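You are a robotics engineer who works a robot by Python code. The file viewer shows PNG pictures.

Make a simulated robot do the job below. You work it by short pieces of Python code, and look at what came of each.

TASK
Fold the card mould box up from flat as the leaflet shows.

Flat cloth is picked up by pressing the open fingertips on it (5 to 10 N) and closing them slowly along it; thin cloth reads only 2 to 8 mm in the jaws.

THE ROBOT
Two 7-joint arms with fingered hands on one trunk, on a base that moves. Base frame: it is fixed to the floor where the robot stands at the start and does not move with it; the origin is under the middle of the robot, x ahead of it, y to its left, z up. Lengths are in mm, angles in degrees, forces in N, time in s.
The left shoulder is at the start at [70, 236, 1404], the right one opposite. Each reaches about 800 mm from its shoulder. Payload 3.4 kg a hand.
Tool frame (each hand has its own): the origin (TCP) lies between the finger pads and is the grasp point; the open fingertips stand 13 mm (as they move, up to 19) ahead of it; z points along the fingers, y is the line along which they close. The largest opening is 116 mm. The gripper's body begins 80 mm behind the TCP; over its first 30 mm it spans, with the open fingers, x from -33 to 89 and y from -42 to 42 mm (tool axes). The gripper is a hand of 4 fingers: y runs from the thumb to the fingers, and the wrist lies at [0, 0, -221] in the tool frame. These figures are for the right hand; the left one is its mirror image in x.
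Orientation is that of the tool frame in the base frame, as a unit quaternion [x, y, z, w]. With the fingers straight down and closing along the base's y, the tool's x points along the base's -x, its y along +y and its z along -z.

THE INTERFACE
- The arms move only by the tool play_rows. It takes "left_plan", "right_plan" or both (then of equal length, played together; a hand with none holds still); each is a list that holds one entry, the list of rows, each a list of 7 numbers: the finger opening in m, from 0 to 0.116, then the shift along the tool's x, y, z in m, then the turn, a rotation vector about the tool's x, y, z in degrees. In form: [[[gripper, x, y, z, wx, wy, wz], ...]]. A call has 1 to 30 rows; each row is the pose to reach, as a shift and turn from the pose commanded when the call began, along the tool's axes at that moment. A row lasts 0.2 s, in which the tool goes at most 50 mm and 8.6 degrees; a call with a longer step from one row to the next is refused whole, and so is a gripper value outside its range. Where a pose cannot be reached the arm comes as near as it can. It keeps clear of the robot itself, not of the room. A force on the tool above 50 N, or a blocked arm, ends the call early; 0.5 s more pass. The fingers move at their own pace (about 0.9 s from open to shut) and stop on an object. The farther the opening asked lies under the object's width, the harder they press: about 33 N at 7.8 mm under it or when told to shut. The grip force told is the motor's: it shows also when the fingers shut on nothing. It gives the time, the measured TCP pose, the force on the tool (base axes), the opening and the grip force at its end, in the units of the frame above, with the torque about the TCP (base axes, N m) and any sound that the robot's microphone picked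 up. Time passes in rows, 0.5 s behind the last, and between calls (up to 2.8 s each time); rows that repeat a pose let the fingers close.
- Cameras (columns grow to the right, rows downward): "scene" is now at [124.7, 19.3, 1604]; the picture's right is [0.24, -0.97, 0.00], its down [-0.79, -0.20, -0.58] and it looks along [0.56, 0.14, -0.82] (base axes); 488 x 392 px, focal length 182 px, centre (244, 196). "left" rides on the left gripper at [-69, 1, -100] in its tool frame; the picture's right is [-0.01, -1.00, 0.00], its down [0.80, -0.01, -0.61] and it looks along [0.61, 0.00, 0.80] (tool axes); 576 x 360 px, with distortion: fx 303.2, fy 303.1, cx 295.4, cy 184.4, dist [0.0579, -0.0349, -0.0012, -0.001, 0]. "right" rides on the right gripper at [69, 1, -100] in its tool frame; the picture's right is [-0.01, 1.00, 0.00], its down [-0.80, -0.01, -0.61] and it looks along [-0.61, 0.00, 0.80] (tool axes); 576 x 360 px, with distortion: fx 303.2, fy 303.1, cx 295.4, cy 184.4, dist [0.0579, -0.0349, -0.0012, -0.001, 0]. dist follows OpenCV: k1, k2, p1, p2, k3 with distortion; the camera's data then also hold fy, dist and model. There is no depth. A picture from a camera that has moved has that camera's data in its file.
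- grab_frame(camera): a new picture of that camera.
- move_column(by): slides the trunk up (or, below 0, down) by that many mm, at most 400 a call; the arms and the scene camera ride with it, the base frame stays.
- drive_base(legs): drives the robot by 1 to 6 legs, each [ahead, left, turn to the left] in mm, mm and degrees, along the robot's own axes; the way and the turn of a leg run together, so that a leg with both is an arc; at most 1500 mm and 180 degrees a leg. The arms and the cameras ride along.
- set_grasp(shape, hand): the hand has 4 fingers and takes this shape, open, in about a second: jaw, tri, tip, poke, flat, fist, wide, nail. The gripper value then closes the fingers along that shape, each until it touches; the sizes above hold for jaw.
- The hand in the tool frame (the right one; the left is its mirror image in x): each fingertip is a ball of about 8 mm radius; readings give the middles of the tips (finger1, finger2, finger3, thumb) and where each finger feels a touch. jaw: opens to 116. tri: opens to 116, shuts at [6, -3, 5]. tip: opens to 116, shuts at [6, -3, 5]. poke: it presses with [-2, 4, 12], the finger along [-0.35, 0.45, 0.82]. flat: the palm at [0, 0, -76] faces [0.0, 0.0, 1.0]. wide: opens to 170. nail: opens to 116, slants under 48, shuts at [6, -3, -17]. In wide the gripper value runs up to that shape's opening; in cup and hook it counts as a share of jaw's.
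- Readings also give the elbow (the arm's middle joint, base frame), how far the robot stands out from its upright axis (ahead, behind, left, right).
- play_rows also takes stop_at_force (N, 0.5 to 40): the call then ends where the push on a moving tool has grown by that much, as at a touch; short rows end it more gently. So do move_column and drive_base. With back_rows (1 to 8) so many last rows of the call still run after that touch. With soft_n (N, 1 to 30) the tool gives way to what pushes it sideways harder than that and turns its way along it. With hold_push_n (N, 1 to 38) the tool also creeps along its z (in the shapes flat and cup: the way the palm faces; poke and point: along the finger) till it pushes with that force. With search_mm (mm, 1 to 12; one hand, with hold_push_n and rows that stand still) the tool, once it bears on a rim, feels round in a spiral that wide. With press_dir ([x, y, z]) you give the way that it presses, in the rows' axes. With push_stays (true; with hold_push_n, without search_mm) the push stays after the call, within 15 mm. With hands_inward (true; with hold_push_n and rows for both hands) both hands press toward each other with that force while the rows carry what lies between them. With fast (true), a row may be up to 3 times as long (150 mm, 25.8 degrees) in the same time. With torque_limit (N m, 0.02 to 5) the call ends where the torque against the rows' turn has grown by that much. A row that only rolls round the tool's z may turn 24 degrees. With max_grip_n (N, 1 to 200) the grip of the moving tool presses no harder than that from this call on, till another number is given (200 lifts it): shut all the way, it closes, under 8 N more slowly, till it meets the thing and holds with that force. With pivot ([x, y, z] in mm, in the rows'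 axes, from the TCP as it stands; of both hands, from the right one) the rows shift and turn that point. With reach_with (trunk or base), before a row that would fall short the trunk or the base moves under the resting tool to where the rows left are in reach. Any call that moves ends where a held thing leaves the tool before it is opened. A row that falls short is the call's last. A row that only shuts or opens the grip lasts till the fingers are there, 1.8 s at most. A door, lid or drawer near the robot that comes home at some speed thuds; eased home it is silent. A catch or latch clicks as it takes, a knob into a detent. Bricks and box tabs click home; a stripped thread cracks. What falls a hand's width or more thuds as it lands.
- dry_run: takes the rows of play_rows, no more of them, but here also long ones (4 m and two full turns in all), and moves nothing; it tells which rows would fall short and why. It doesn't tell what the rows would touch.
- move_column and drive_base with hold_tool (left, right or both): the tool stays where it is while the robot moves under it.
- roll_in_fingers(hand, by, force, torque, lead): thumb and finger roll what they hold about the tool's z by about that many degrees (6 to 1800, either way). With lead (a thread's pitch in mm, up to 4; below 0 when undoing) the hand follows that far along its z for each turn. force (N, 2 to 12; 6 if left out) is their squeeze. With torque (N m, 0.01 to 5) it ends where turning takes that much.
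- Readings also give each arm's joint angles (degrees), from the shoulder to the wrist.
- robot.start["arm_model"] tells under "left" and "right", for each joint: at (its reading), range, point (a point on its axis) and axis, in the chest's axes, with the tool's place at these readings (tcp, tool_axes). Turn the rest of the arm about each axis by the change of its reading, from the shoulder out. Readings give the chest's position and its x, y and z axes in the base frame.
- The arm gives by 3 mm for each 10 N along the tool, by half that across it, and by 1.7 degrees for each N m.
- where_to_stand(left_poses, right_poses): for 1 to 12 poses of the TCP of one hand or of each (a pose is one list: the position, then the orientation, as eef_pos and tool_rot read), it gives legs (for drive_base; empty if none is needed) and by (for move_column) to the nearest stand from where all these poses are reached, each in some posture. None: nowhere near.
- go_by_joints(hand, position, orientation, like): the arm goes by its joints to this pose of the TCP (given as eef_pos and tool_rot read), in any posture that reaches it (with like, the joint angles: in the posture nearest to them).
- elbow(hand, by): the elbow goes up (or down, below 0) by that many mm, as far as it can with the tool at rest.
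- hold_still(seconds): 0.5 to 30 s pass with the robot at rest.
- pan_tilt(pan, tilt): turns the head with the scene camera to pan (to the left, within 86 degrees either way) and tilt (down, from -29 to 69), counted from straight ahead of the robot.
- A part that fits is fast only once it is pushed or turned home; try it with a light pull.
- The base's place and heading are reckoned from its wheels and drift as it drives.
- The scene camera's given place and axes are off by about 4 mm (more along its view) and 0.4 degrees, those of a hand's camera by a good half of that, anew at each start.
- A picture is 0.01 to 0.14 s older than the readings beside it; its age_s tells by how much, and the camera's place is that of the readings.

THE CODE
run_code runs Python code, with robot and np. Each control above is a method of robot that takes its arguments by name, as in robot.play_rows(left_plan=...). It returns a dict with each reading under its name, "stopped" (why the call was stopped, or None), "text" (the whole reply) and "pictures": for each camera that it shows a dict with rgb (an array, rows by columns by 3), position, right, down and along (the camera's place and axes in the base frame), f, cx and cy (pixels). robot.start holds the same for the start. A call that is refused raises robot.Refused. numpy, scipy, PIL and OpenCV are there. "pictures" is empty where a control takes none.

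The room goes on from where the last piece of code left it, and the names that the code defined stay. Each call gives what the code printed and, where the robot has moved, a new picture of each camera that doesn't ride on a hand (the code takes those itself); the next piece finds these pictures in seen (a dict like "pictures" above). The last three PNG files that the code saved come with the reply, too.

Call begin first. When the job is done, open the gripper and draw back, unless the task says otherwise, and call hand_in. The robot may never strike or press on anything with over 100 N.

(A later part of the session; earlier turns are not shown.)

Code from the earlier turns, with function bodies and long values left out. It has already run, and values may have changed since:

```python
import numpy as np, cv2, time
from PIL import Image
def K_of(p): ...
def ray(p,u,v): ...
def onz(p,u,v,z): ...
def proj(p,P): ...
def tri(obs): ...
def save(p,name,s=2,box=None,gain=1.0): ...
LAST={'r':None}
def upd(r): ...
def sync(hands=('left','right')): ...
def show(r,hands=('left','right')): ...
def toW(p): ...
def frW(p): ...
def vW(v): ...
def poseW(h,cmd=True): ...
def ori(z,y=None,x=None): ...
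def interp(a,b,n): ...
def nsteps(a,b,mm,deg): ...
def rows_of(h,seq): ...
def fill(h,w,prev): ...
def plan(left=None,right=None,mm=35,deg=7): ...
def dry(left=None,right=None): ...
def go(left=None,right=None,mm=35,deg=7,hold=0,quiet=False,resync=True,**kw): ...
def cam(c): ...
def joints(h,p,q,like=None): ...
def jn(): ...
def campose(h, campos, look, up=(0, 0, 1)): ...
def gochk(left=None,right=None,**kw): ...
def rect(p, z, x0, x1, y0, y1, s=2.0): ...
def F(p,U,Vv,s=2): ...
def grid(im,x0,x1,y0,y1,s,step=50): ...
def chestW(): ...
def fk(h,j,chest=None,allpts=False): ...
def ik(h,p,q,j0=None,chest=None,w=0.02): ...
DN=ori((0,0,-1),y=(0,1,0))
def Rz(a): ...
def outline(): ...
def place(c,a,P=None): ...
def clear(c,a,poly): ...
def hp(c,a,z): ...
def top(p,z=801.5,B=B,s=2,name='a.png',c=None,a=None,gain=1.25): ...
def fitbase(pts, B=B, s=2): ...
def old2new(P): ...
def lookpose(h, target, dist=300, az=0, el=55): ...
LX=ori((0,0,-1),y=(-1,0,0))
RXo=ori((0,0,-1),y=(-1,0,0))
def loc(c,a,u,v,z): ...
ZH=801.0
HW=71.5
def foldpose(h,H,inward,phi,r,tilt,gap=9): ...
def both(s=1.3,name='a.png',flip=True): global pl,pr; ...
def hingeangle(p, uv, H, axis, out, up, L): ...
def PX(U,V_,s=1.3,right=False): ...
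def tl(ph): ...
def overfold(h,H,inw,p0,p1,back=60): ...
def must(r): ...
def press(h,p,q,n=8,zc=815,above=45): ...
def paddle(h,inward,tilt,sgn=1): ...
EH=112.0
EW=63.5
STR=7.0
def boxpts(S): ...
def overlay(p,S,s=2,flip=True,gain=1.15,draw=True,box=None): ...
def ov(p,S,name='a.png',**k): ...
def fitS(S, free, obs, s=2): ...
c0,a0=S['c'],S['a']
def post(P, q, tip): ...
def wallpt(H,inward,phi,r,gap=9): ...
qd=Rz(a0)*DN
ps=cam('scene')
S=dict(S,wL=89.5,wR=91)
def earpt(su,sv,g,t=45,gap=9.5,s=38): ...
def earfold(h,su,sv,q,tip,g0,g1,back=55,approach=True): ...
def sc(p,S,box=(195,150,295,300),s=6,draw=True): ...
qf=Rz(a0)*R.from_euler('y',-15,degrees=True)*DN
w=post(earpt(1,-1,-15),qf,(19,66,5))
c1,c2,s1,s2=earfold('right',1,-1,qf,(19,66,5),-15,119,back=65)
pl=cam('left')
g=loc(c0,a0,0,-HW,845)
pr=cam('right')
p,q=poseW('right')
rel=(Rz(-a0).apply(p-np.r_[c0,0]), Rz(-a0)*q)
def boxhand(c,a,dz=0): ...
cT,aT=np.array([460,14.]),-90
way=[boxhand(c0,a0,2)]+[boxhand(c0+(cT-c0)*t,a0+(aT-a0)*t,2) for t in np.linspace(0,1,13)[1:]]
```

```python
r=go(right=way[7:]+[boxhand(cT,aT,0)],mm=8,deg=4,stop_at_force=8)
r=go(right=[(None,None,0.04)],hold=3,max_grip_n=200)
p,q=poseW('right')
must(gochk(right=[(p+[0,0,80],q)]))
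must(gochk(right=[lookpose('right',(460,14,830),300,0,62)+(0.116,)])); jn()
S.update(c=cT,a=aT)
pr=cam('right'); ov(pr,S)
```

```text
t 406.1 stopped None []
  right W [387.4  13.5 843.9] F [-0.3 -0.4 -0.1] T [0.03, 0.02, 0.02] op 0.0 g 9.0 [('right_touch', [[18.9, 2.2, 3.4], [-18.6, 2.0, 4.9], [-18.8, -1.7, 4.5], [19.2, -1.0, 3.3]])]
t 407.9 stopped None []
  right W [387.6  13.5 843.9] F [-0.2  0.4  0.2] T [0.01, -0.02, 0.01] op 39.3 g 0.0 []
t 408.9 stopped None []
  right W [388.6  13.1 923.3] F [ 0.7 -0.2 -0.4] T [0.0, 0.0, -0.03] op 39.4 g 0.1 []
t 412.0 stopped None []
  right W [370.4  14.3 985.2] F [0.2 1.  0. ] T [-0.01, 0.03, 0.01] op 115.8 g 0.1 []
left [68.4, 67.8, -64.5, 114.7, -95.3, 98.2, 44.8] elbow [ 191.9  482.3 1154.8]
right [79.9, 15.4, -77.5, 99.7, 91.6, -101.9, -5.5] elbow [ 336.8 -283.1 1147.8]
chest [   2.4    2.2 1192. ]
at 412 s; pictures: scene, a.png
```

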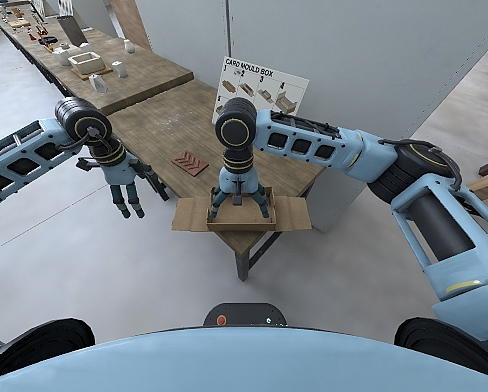

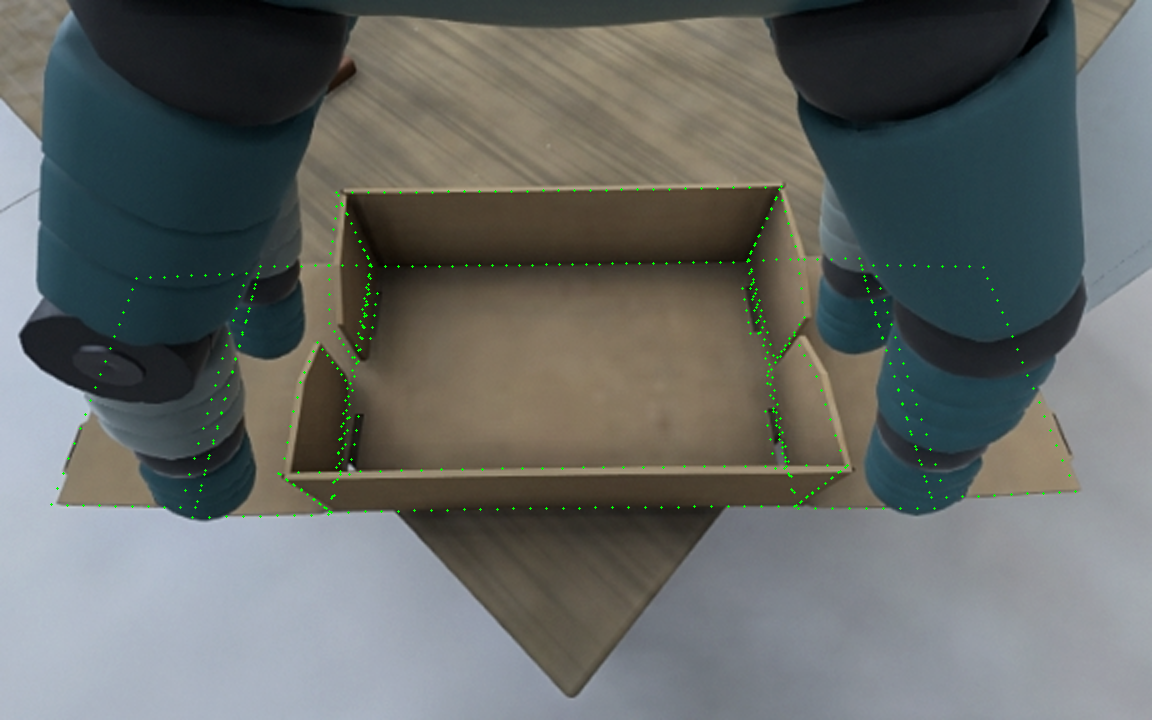

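```python
S=fitS(S,['c','a','wL','wR'],[(pr,'wL',2,342,191),(pr,'wL',1,782,185),(pr,'wR',2,287,476),(pr,'wR',1,850,468),(pr,'flapN',2,58,504),(pr,'flapF',2,1080,490),(pr,'base',2,332,512),(pr,'base',3,800,506)])
c0,a0=S['c'],S['a']
def endframe(su):
    return loc(c0,a0,su*EH,0,ZH), Rz(a0).apply([-su,0,0])
def endpose(su,w,z,theta,op):
    # inner fingertips' middle at (w,z); tool z tilted inward by theta; tool y along world +y
    H,d=endframe(su); t=np.radians(theta); e=np.array([0,0,1.])
    tz=d*np.sin(t)-e*np.cos(t); ti=d*np.cos(t)+e*np.sin(t)
    q=ori(tz,y=ti*np.sign(d[1]))
    P=H+d*w+e*z
    return (P-ti*(op/2+8)-tz*5,q,op/1000)
def polar(psi,r,gap=9):
    f=np.radians(psi); return (-r*np.cos(f)-gap*np.sin(f), r*np.sin(f)-gap*np.cos(f))
must(gochk(right=[((440,-250,960),DN)]))
must(gochk(left=[((455,120,950),LX,0.06)]))
r=press('left',loc(c0,a0,-40,0,0),Rz(a0+90)*LX,n=22,above=110); jn()
st=endpose(1,*polar(-16,110),45,116); pre=(st[0]+[0,-50,0],st[1])
print(st[0])
must(gochk(right=[(pre[0]+[0,0,170],pre[1])]))
must(gochk(right=[pre])); must(gochk(right=[st],mm=15,stop_at_force=4)); jn()
pr=cam('right'); ov(pr,S)
```

```text
{'c': array([460.1,  11.9]), 'a': np.float64(-90.0), 'wL': np.float64(88.5), 'wR': np.float64(90.1)} res [ 0.6  0.2 -1.2  0.3  2.   0.5 -1.8  0.3  1.3 -0.2  0.2 -0.2 -1.9  0.1
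  0.6  0.2]
t 414.3 stopped None []
  right W [ 438.8 -252.5  959.4] F [-0.8  0.4 -0.2] T [0.01, 0.0, 0.03] op 115.8 g 0.0 []
t 415.9 stopped None []
  left W [456.4 118.2 949.6] F [ 0.7 -0.6  0.2] T [0.02, -0.0, 0.0] op 59.6 g 0.1 []
  >> ["stopped in row 7 (left hand): the force on the tool changed by as much as was asked; the commanded pose now lies on the row's line, as far along as the tool got"]
t 425.2 stopped None []
  left W [461.8  53.5 815.6] F [ 0.1  1.9 22.6] T [0.15, 0.22, -0.06] op 59.6 g 0.1 [('left_touch', [[-19.4, 42.6, 12.7], [19.6, 42.4, 13.3], None, [-18.2, -41.0, 12.4]])]
left [61.9, 21.9, -81.4, 86.9, -116.0, 86.1, 64.0] elbow [ 307.   313.2 1071.1]
right [76.2, 61.9, -75.6, 112.4, 84.7, -94.7, -40.7] elbow [ 220.1 -461.7 1159.5]
chest [  -0.2    0.3 1189.9]
[ 460.2 -253.6  718.9]
t 427.9 stopped None []
  right W [ 460.4 -304.5  889.8] F [ 0.2 -0.2  0.3] T [0.0, 0.02, -0.03] op 115.8 g 0.1 []
t 429.5 stopped None []
  right W [ 460.  -302.3  718.6] F [-0.2  0.2  0.1] T [0.0, 0.0, -0.01] op 115.8 g 0.1 []
t 432.0 stopped None []
  right W [ 460.2 -252.3  719.7] F [-0.5  0.  -0.8] T [0.01, -0.02, 0.02] op 115.8 g 0.0 []
left [61.9, 22.0, -81.4, 87.1, -115.9, 86.0, 64.0] elbow [ 305.4  312.9 1070.3]
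right [42.7, 49.6, -74.5, 59.3, 127.5, -60.1, -109.1] elbow [ 207.7 -424.6 1049.6]
chest [   0.3    0.  1191. ]
at 432 s; pictures: scene, a.png
```

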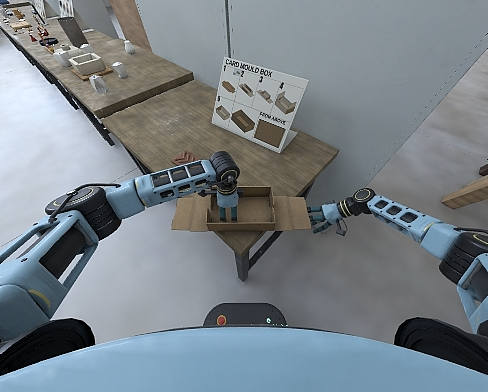

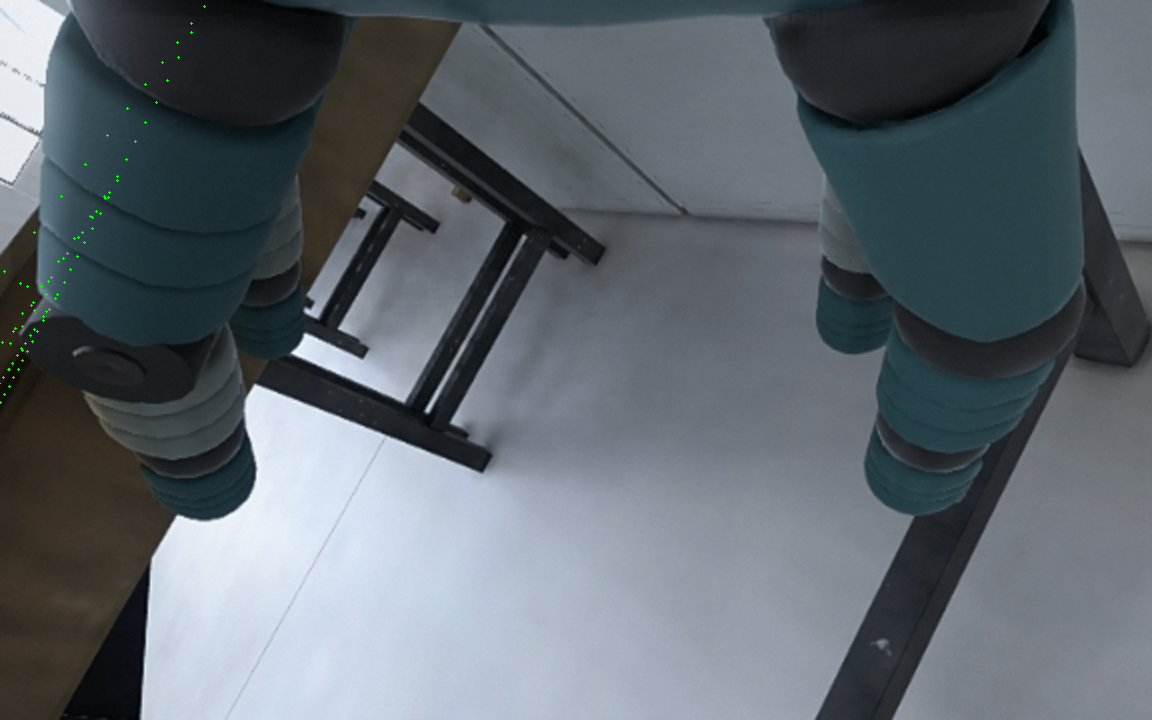

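```python
def rr(psi): return np.interp(psi,[-16,20,60,100],[110,106,100,98])
def th(psi): return np.interp(psi,[-16,40,100],[45,45,35])
r=go(right=[endpose(1,*polar(ps_,rr(ps_)),th(ps_),116) for ps_ in range(-10,56,5)],mm=10,hold=3,stop_at_force=8)
def look(S,h,box=(190,150,320,250),s=7,draw=True):
    global ps,pc
    ps=cam('scene'); pc=cam(h)
    Image.fromarray(sc(ps,S,box,s,draw)).save('a.png'); ov(pc,S,'b.png',s=1.6,draw=draw)
look(dict(S,endF=50,strF=12,flapF=12),'right',draw=False)
```

```text
t 438.4 stopped None []
  right W [ 461.5 -218.6  835. ] F [ 0.3 -1.9  0.5] T [0.08, -0.03, 0.01] op 116.0 g 0.0 [('right_touch', [None, [-18.0, 74.4, 9.6], None, None])]
at 438 s; pictures: scene, a.png, b.png
```

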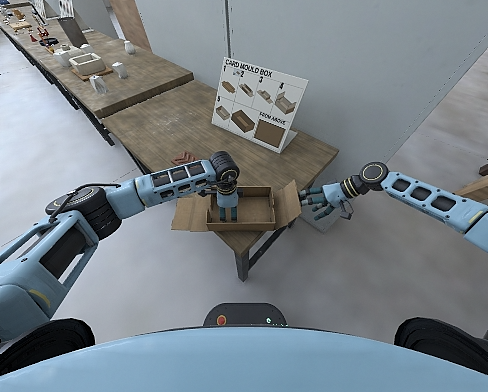

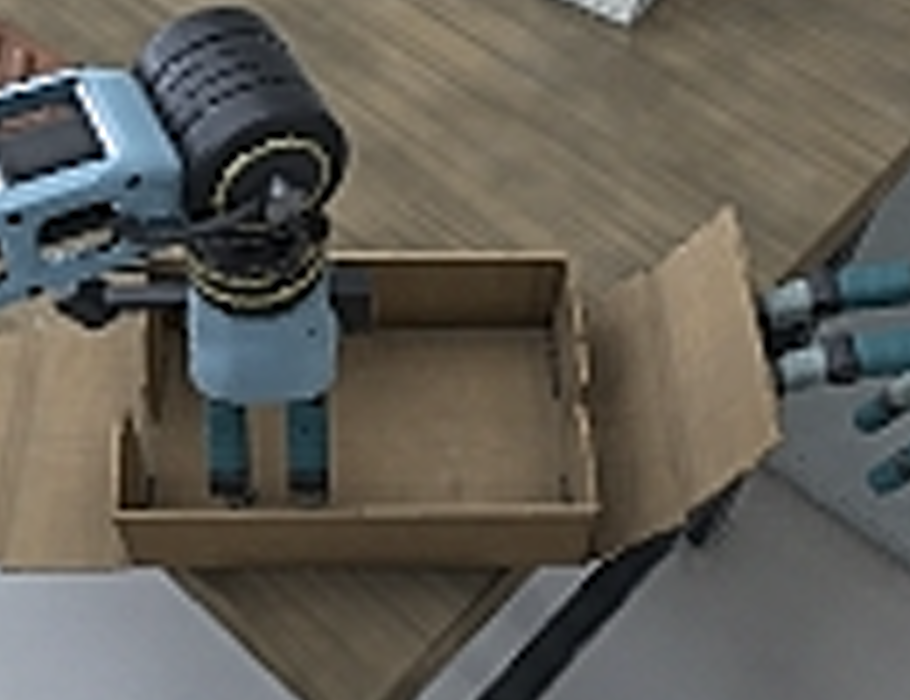

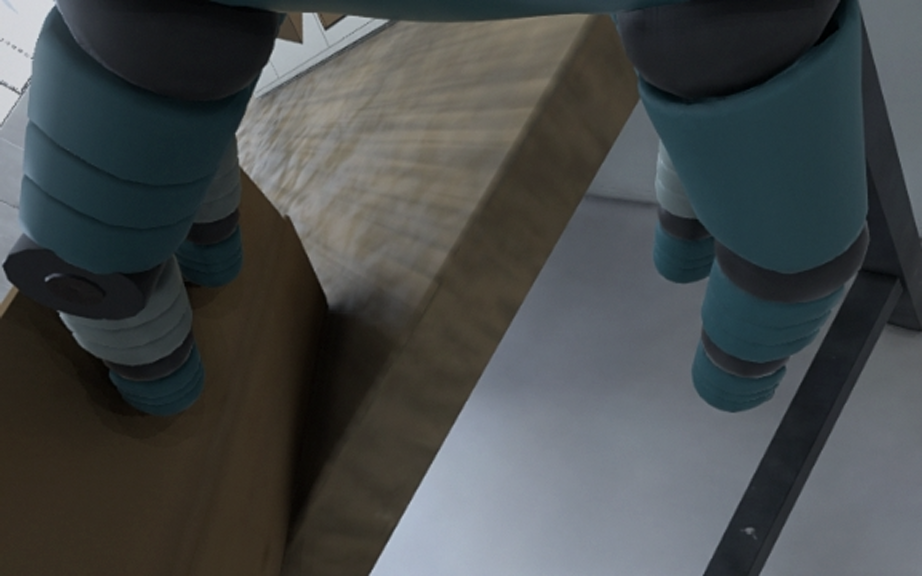

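```python
r=go(right=[endpose(1,*polar(ps_,rr(ps_)),th(ps_),116) for ps_ in range(60,101,5)],mm=10,hold=3,stop_at_force=8)
look(dict(S,endF=90,strF=14,flapF=14),'right')
```

```text
t 442.7 stopped None []
  right W [ 460.4 -149.7  865.4] F [-0.1 -1.9  1.8] T [0.18, 0.07, -0.01] op 116.0 g 0.1 [('right_touch', [[19.4, 76.0, 9.3], None, None, None])]
at 443 s; pictures: scene, a.png, b.png
```

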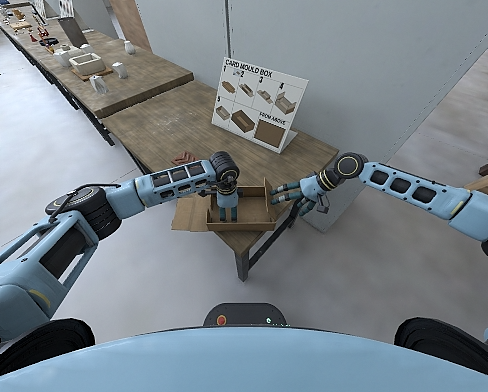

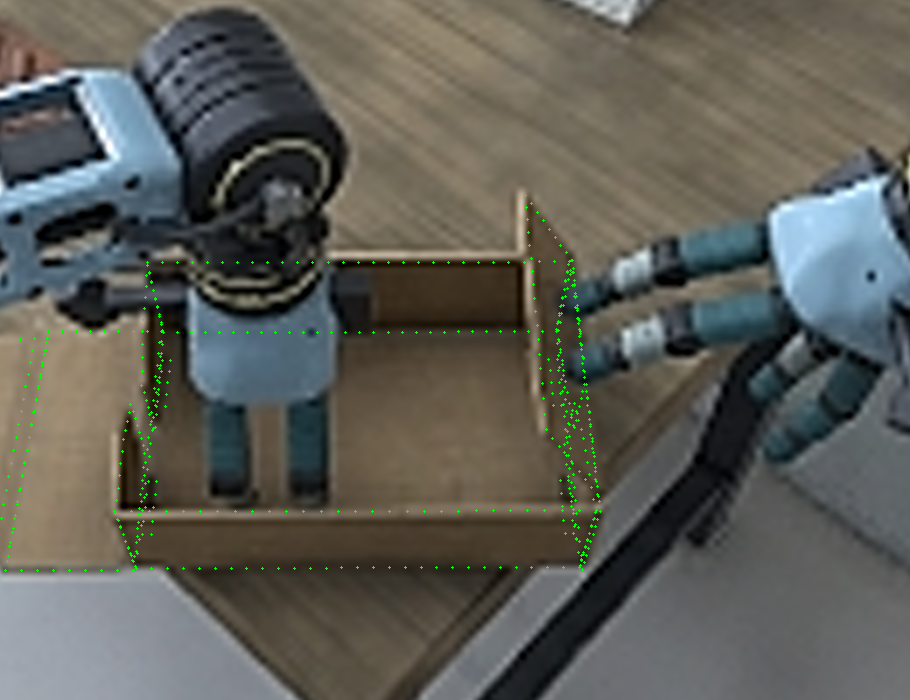

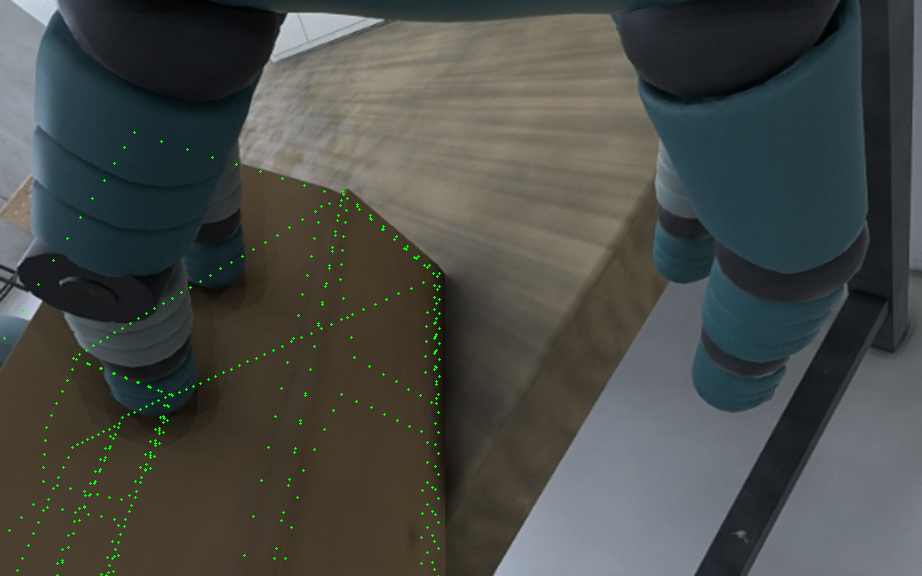

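```python
r=go(right=[endpose(1,*polar(ps_,rr(ps_)),th(ps_),116) for ps_ in range(95,39,-5)],mm=12,hold=3)
p,q=poseW('right')
must(gochk(right=[(p+[0,-50,20],q),((450,-300,960),q),((440,-250,990),DN)]))
p,q=poseW('left')
must(gochk(left=[(p+[0,0,140],q)]))
must(gochk(left=[((440,280,970),DN,0.116)]))
S.update(endF=55,strF=2,flapF=2)
ps=cam('scene'); Image.fromarray(sc(ps,S,(165,150,320,250),7)).save('a.png')
```

```text
t 445.8 stopped None []
  right W [ 460.1 -235.3  817.1] F [-0.8 -0.1 -0.2] T [-0.01, -0.01, 0.0] op 116.0 g 0.1 []
t 448.9 stopped None []
  right W [ 441.9 -250.   989.4] F [ 0.2 -0.7  0.1] T [0.0, -0.01, 0.03] op 116.0 g 0.2 []
  !! off left 7.4 0.6
t 450.2 stopped None []
  left W [461.9  51.6 948.5] F [ 0.4 -0.  -0.9] T [0.03, 0.03, -0.01] op 60.3 g 0.1 []
  !! off left 3.4 0.5
t 453.4 stopped None []
  left W [439.1 283.1 971.1] F [-0.9  1.   0.3] T [-0.03, 0.01, 0.02] op 115.6 g 0.0 []
at 453 s; pictures: scene, a.png
```

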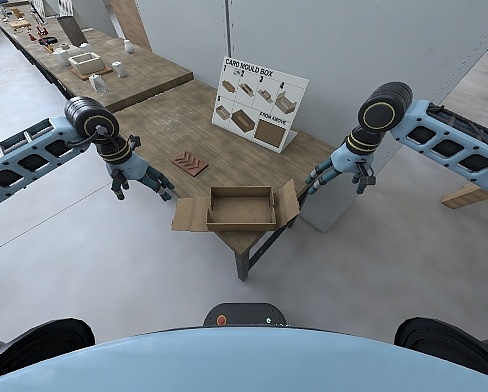

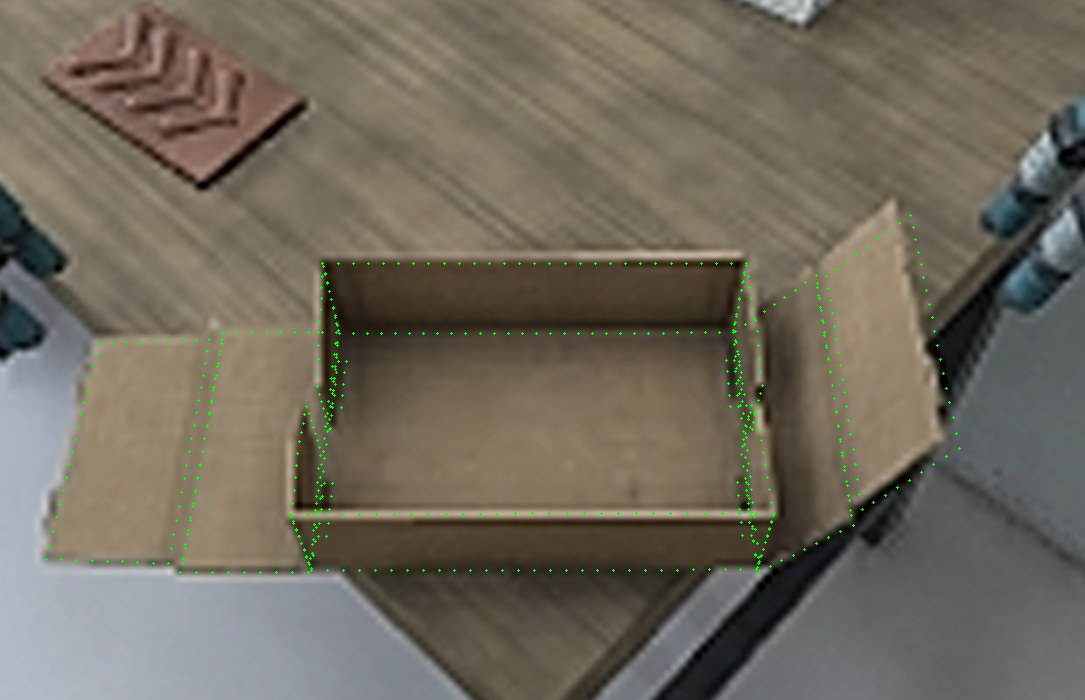

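```python
must(gochk(right=[((460,-60,975),RXo,0.06)]))
r=press('right',loc(c0,a0,40,0,0),Rz(a0+90)*RXo,n=22,above=130); jn()
st=endpose(-1,*polar(-16,110),45,116); pre=(st[0]+[0,50,0],st[1])
print(st[0])
must(gochk(left=[(pre[0]+[0,0,170],pre[1])]))
must(gochk(left=[pre])); r=must(gochk(left=[st],mm=15,stop_at_force=4)); jn(); assert not r['stopped']
r=must(gochk(left=[endpose(-1,*polar(ps_,rr(ps_)),th(ps_),116) for ps_ in range(-10,56,5)],mm=10,hold=3,stop_at_force=8))
look(dict(S,endN=50,strN=10,flapN=10),'left',box=(165,150,320,250))
```

```text
t 457.4 stopped None []
  right W [458.8 -60.4 974.9] F [-0.2  0.4  0.5] T [-0.01, 0.02, 0.0] op 59.8 g 0.0 []
  >> ["stopped in row 7 (right hand): the force on the tool changed by as much as was asked; the commanded pose now lies on the row's line, as far along as the tool got"]
t 467.8 stopped None []
  right W [458.6 -29.  816.4] F [ 0.4 -2.6 23.7] T [-0.11, 0.05, 0.04] op 60.3 g 0.0 [('right_touch', [[19.3, 42.0, 13.3], [-18.6, 42.1, 13.1], [-19.6, -41.7, 12.9], [18.8, -42.3, 13.3]])]
left [71.4, 65.4, -69.1, 111.9, -95.6, 96.6, -45.4] elbow [ 204.6  473.  1160.1]
right [67.6, 18.5, -89.4, 84.4, 69.2, -81.4, -112.9] elbow [ 318.2 -292.8 1091.1]
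chest [  -0.5    2.6 1194.4]
[460.  277.4 718.9]
t 470.5 stopped None []
  left W [460.6 327.2 887.9] F [-0.2  0.   0.7] T [0.01, -0.01, -0.02] op 115.7 g 0.1 []
  !! off left 3.1 0.5
t 472.1 stopped None []
  left W [462.1 325.1 718.5] F [0.3 0.  0.3] T [0.04, -0.03, 0.0] op 115.7 g 0.0 []
t 474.5 stopped None []
  left W [459.9 279.1 717.4] F [-0.2  0.7  0.2] T [-0.01, -0.06, 0.0] op 115.7 g 0.1 []
left [39.3, 48.7, -67.5, 54.9, -56.5, 64.6, -111.4] elbow [ 206.9  422.3 1046. ]
right [67.5, 18.5, -89.3, 84.2, 69.4, -81.4, -113.0] elbow [ 317.1 -295.2 1090. ]
chest [  -0.5    2.6 1194.4]
  !! off left 3.5 0.4
t 480.6 stopped None []
  left W [457.9 244.  837.7] F [-0.2  0.2 -1.6] T [-0.03, 0.03, 0.02] op 115.6 g 0.1 [('left_touch', [None, None, None, [-16.4, -74.1, 9.4]])]
at 481 s; pictures: scene, a.png, b.png
```

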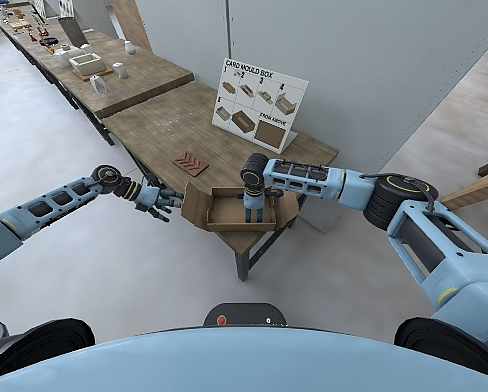

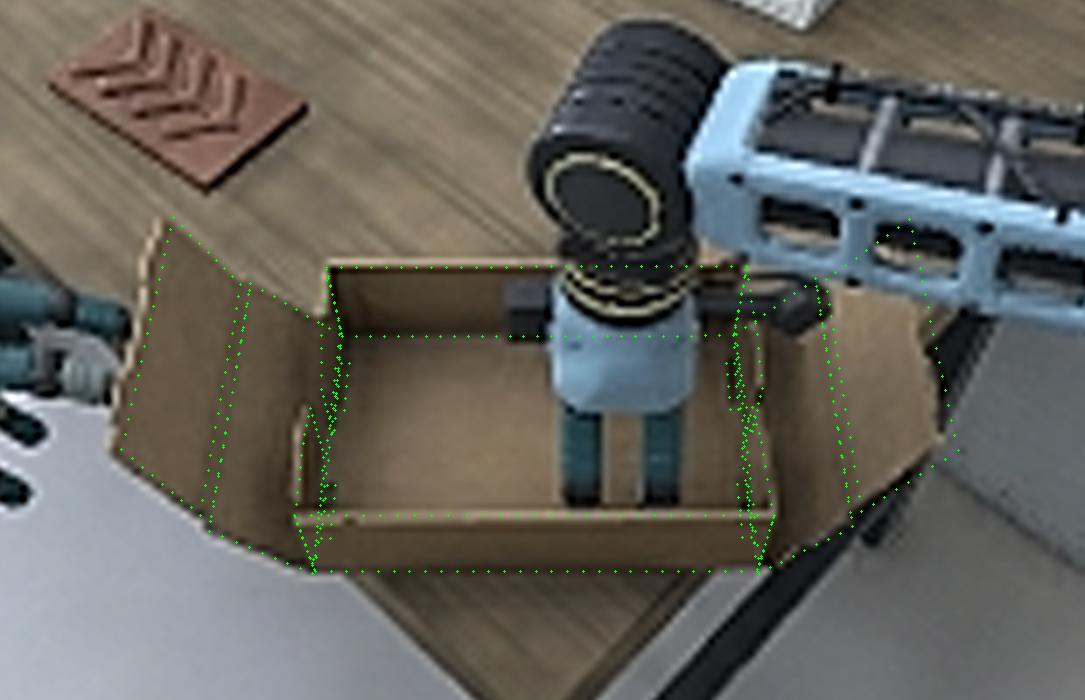

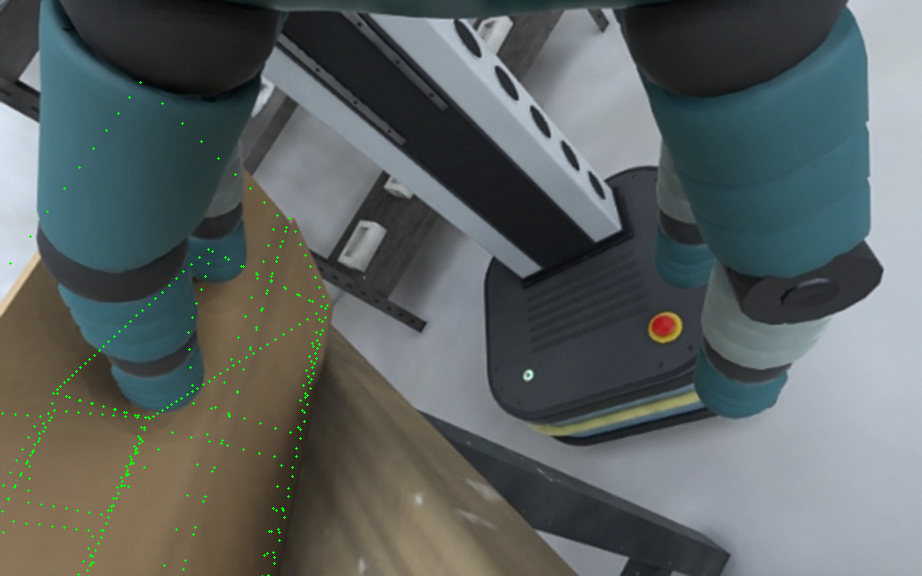

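```python
r=must(gochk(left=[endpose(-1,*polar(ps_,rr(ps_)),th(ps_),116) for ps_ in range(60,101,5)],mm=10,hold=3,stop_at_force=8))
look(dict(S,endN=90,strN=16,flapN=16),'left',box=(165,150,320,250))
```

```text
t 484.5 stopped None []
  left W [461.5 171.2 864.6] F [1.  1.8 0.8] T [-0.18, -0.02, 0.01] op 115.7 g 0.1 [('left_touch', [None, None, [19.4, -73.2, 10.0], [-18.3, -72.1, 11.0]])]
at 485 s; pictures: scene, a.png, b.png
```

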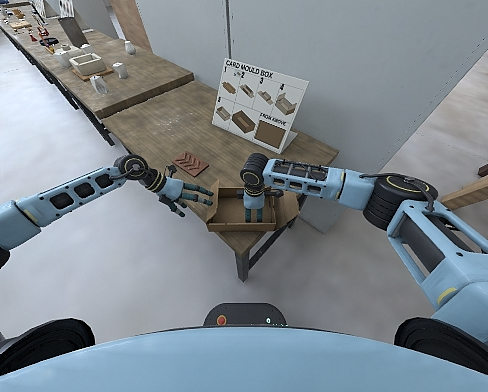

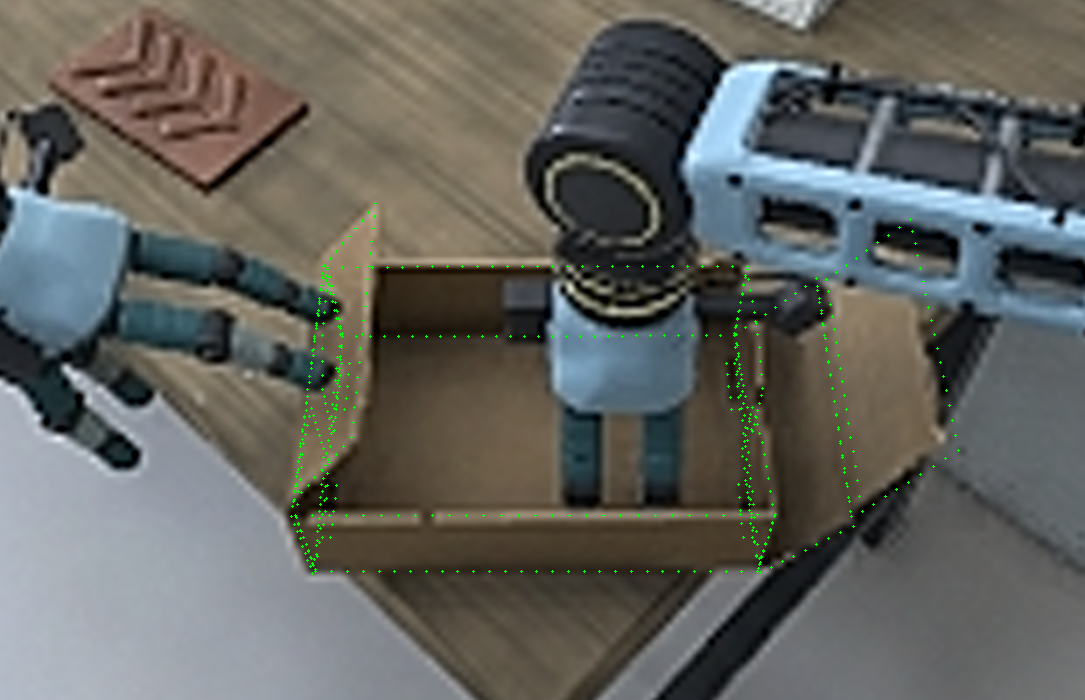

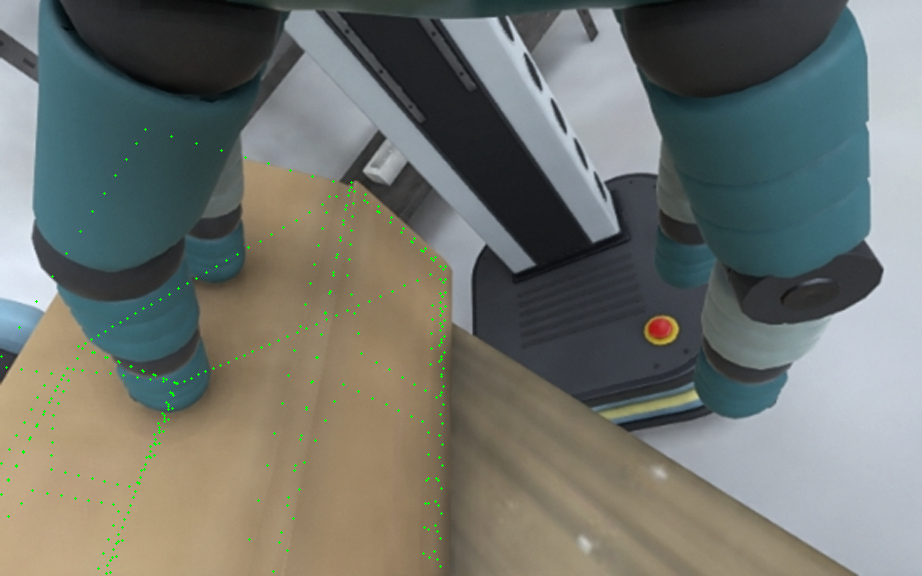

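```python
def flaptip(b,d,gap=9.5):
    f=np.radians(b)
    return (STR*np.sin(f/2)+d*np.sin(f)-gap*np.cos(f), EW+STR*np.cos(f/2)+d*np.cos(f)+gap*np.sin(f))
def flappose(su,b,wout=-11.5,op=None):
    d=np.interp(b,[32,70,180],[28,40,40]); w,z=flaptip(b,d)
    t=np.interp(b,[32,70,90,120,150],[35,35,28,12,0])
    if op is None:
        op=(w-wout)/np.cos(np.radians(t))-16
        op+=np.interp(b,[32,70],[100,0])
    return endpose(su,w,z,t,min(op,116))
for b in range(32,181,10):
    P=flappose(-1,b); print(b,np.round(flaptip(b,np.interp(b,[32,70,180],[28,40,40])),1),P[0],round(P[2]*1000,1))
way=[flappose(-1,b) for b in (38,44,50,56,62,68)]+[flappose(-1,b,op=48) for b in (74,80,85,90)]
r=must(gochk(left=way,mm=6,deg=3,hold=3,stop_at_force=10))
print(r['left_fingertips'])
look(dict(S,endN=90,strN=45,flapN=45),'left',box=(165,150,320,250))
```

```text
32 [ 8.7 99. ] [460.  169.1 868.3] 108.7
42 [16.3 99.5] [460.  154.6 873.8] 91.6
52 [24.3 98.4] [460.  139.8 877.4] 75.0
62 [32.2 95.5] [460.  125.  879.2] 58.4
72 [39.2 90.6] [460.  112.9 878.4] 45.4
82 [42.9 83.8] [460.  110.8 872.8] 47.3
92 [45.3 76.5] [460.  109.3 867.5] 47.8
102 [46.5 68.9] [460.  108.2 863. ] 46.4
112 [46.4 61.2] [460.  107.8 858.6] 44.4
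122 [45.1 53.8] [460.  108.1 854.1] 41.7
132 [42.5 46.6] [460.  109.  849.2] 38.4
142 [38.7 40.1] [460.  110.6 844.7] 34.3
152 [34.  34.3] [460.  112.7 840.3] 29.5
162 [28.3 29.5] [460.  115.5 835.5] 23.8
172 [22.  25.7] [460.  118.7 831.7] 17.5
t 487.9 stopped stopped in row 14 (left hand): the force on the tool changed by as much as was asked; the commanded pose now lies on the row's line, as far along as the tool got []
  left W [461.5 119.  880.8] F [0.3 1.5 1.1] T [-0.06, -0.03, 0.02] op 56.9 g 0.0 [('left_touch', [None, None, None, [-18.3, -41.9, 13.9]])]
  >> ["stopped in row 14 (left hand): the force on the tool changed by as much as was asked; the commanded pose now lies on the row's line, as far along as the tool got"]
[[-19.3, 33.5, 4.8], [19.3, 33.5, 4.6], [19.0, -32.5, 5.2], [-18.9, -39.2, 6.2]]
at 488 s; pictures: scene, a.png, b.png
```

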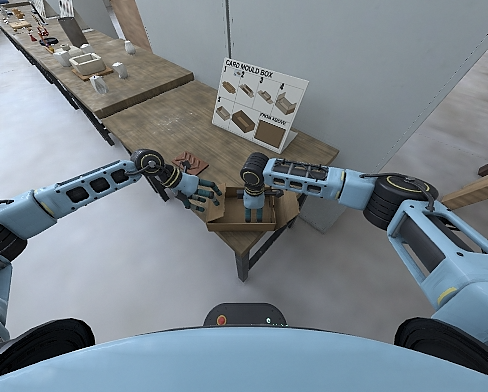

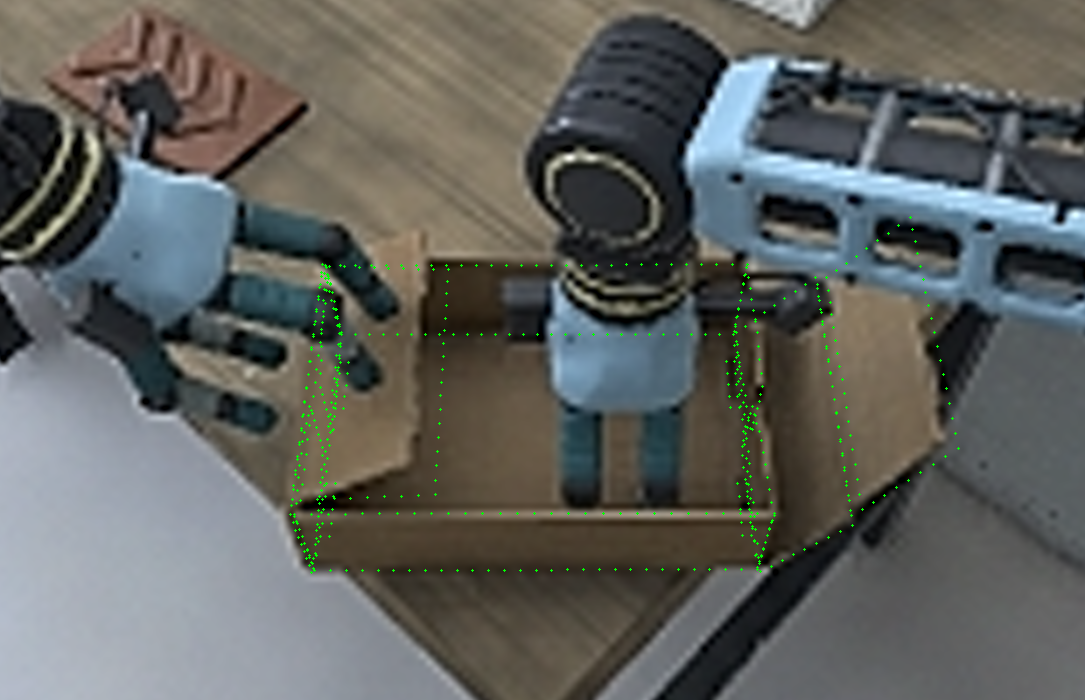

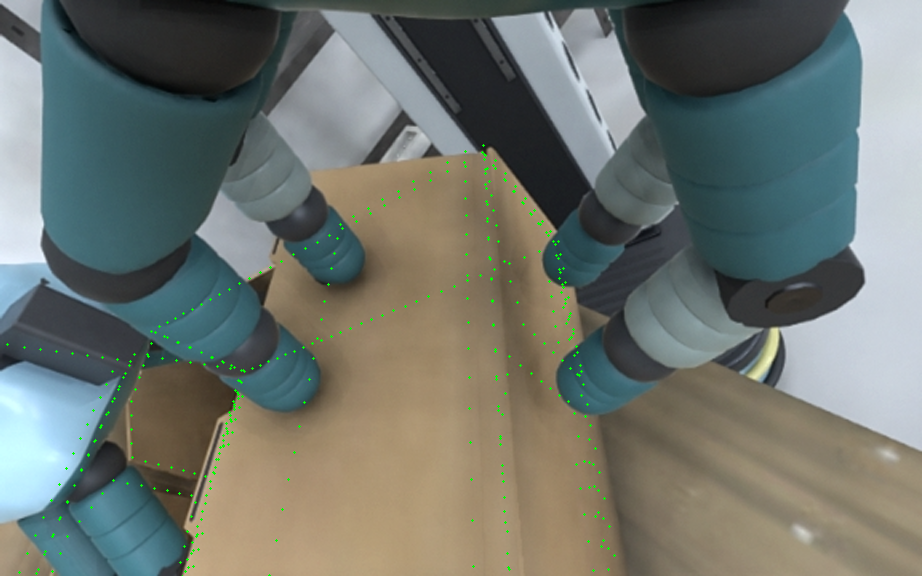

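```python
show(LAST['r'],['right'])
r=go(left=[(None,None,0.048)],hold=4)
print(r['left_fingertips'])
def tipsWZ(h,su,r=None):
    r=r or LAST['r']; p,q=poseW(h,False); H,d=endframe(su)
    P=p+q.apply(np.array(r[h+'_fingertips']))-H
    return np.c_[P@d,P[:,2],P[:,0]].round(1).tolist()
print(tipsWZ('left',-1))
look(dict(S,endN=90,strN=33,flapN=33),'left',box=(165,150,320,250))
```

```text
t 487.9 stopped stopped in row 14 (left hand): the force on the tool changed by as much as was asked; the commanded pose now lies on the row's line, as far along as the tool got []
  right W [459.3 -28.  816.7] F [ 1.5 -1.  22.2] T [-0.24, -0.03, 0.02] op 59.7 g 0.1 [('right_touch', [[17.8, 42.2, 12.9], [-18.8, 41.9, 13.1], [-18.5, -40.8, 13.5], [19.7, -42.2, 12.9]])]
t 489.5 stopped None []
  left W [461.4 118.5 881. ] F [0.2 0.5 1.5] T [-0.08, -0.02, 0.01] op 53.1 g 0.1 [('left_touch', [None, None, None, [-17.7, -39.7, 13.2]])]
[[-18.8, 31.7, 4.8], [19.0, 31.7, 4.4], [19.1, -31.8, 3.6], [-19.5, -37.0, 5.6]]
[[-17.8, 58.0, 20.2], [-18.0, 58.2, -17.6], [33.6, 95.2, -17.8], [39.0, 96.7, 20.8]]
at 489 s; pictures: scene, a.png, b.png
```

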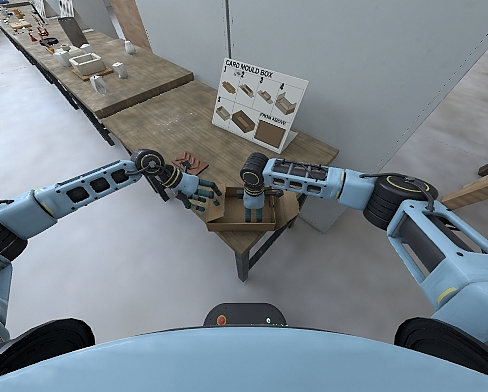

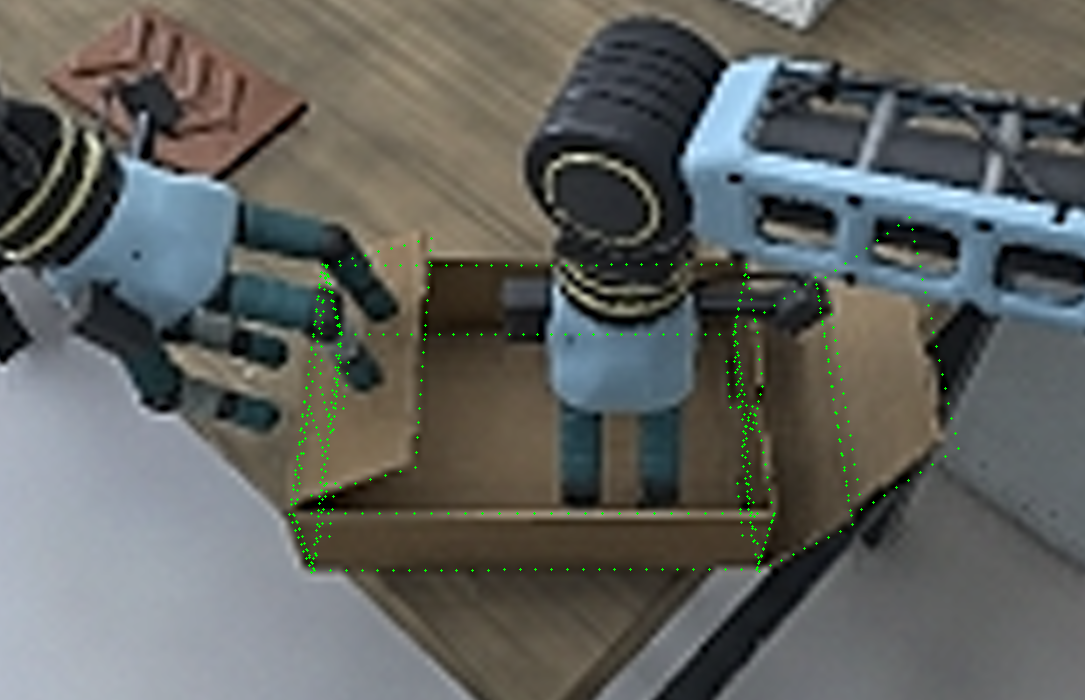

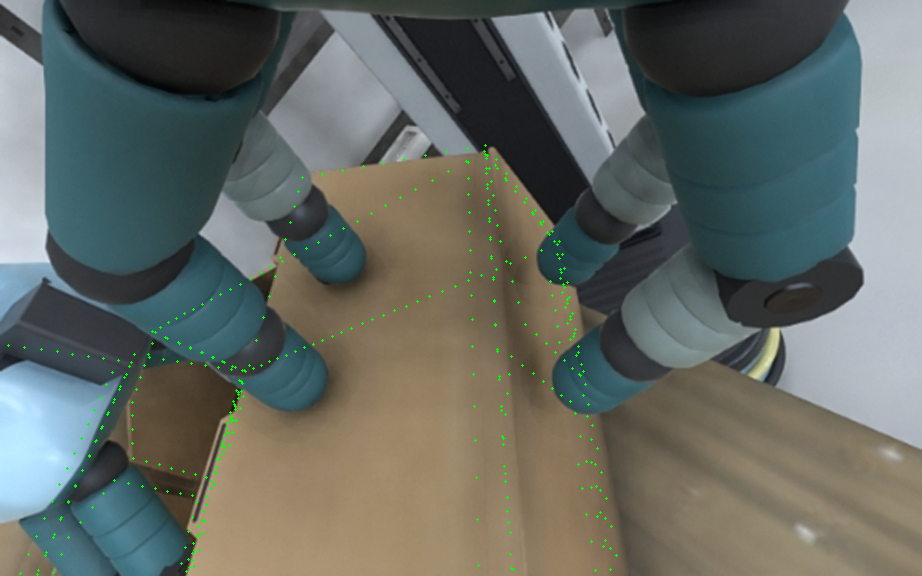

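```python
way=[flappose(-1,b,op=48) for b in (70,75,80,85,90,95,100)]
r=must(gochk(left=way,mm=4,deg=2,hold=3,stop_at_force=12))
print(tipsWZ('left',-1))
look(dict(S,endN=90,strN=50,flapN=50),'left',box=(165,150,320,250))
```

```text
t 492.7 stopped None []
  left W [460.5 109.  863.8] F [0.3 0.4 2.7] T [-0.07, 0.01, 0.01] op 48.4 g 0.0 [('left_touch', [None, None, [19.8, -28.9, 10.9], [-19.6, -29.1, 11.8]])]
[[-12.5, 46.2, 19.1], [-12.5, 46.5, -18.7], [46.1, 70.1, -18.3], [46.6, 71.3, 19.6]]
at 493 s; pictures: scene, a.png, b.png
```

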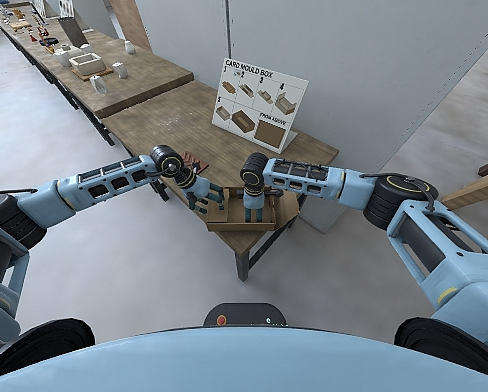

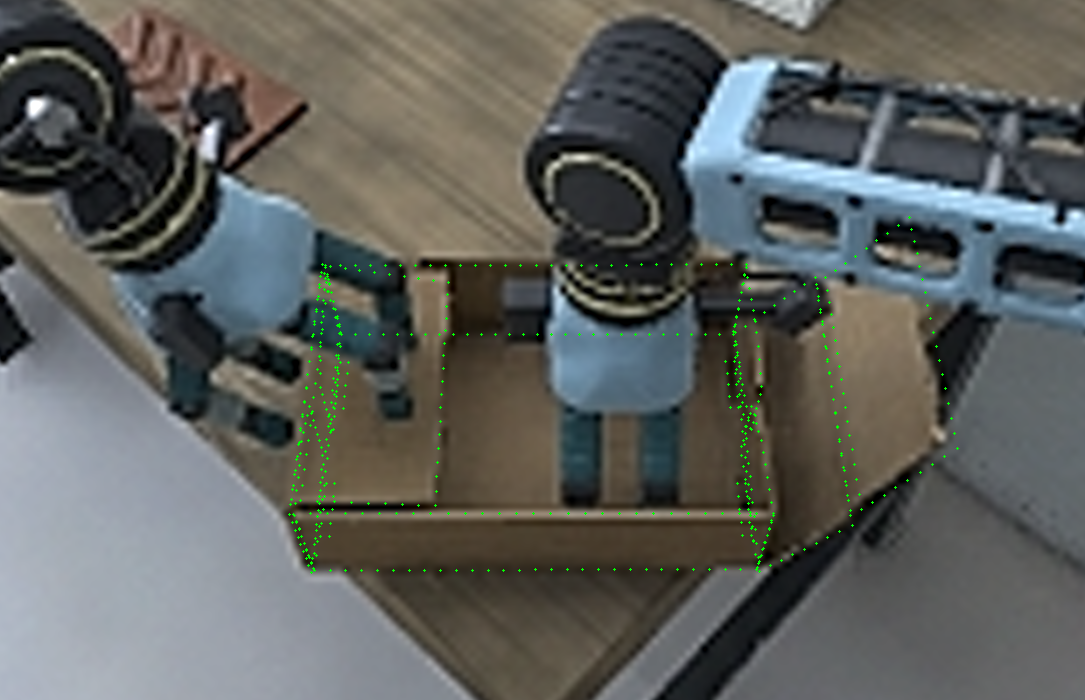

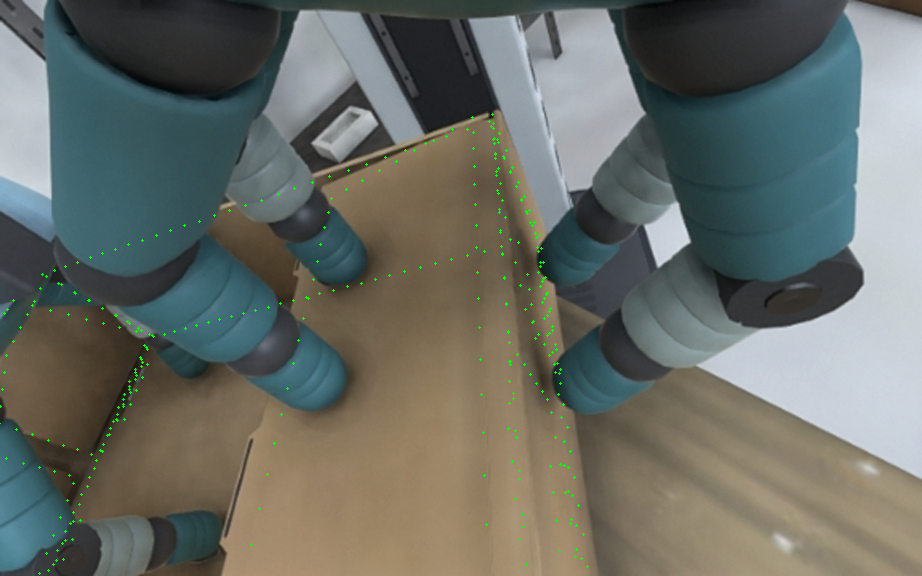

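```python
def outerpose(su,wo,zo,theta,op):
    t=np.radians(theta); D=op+16
    return endpose(su,wo+D*np.cos(t),zo+D*np.sin(t),theta,op)
way=[outerpose(-1,-11.5,zo,t,48) for zo,t in [(46,19),(45,15),(44,11),(43,7),(42,3),(40,0)]]
r=must(gochk(left=way,mm=4,deg=2,hold=3,stop_at_force=12))
print(tipsWZ('left',-1)); show(r,['right'])
look(dict(S,endN=90,strN=66,flapN=66),'left',box=(165,150,320,250))
```

```text
t 496.1 stopped None []
  left W [461.3 103.  845.6] F [ 0.1 -1.1  2.2] T [-0.07, -0.02, 0.01] op 47.6 g 0.0 [('left_touch', [None, None, [18.2, -29.0, 11.2], [-17.9, -27.2, 10.2]])]
[[-10.8, 39.8, 20.0], [-10.8, 40.0, -17.8], [54.5, 39.3, -18.0], [52.8, 39.4, 19.6]]
t 496.1 stopped None []
  right W [459.1 -28.5 816.3] F [ 0.4  0.6 22.8] T [-0.17, 0.06, 0.01] op 59.3 g 0.0 [('right_touch', [[18.3, 43.0, 13.4], [-20.1, 40.2, 13.1], [-18.7, -42.2, 13.7], [18.8, -42.2, 13.3]])]
at 496 s; pictures: scene, a.png, b.png
```

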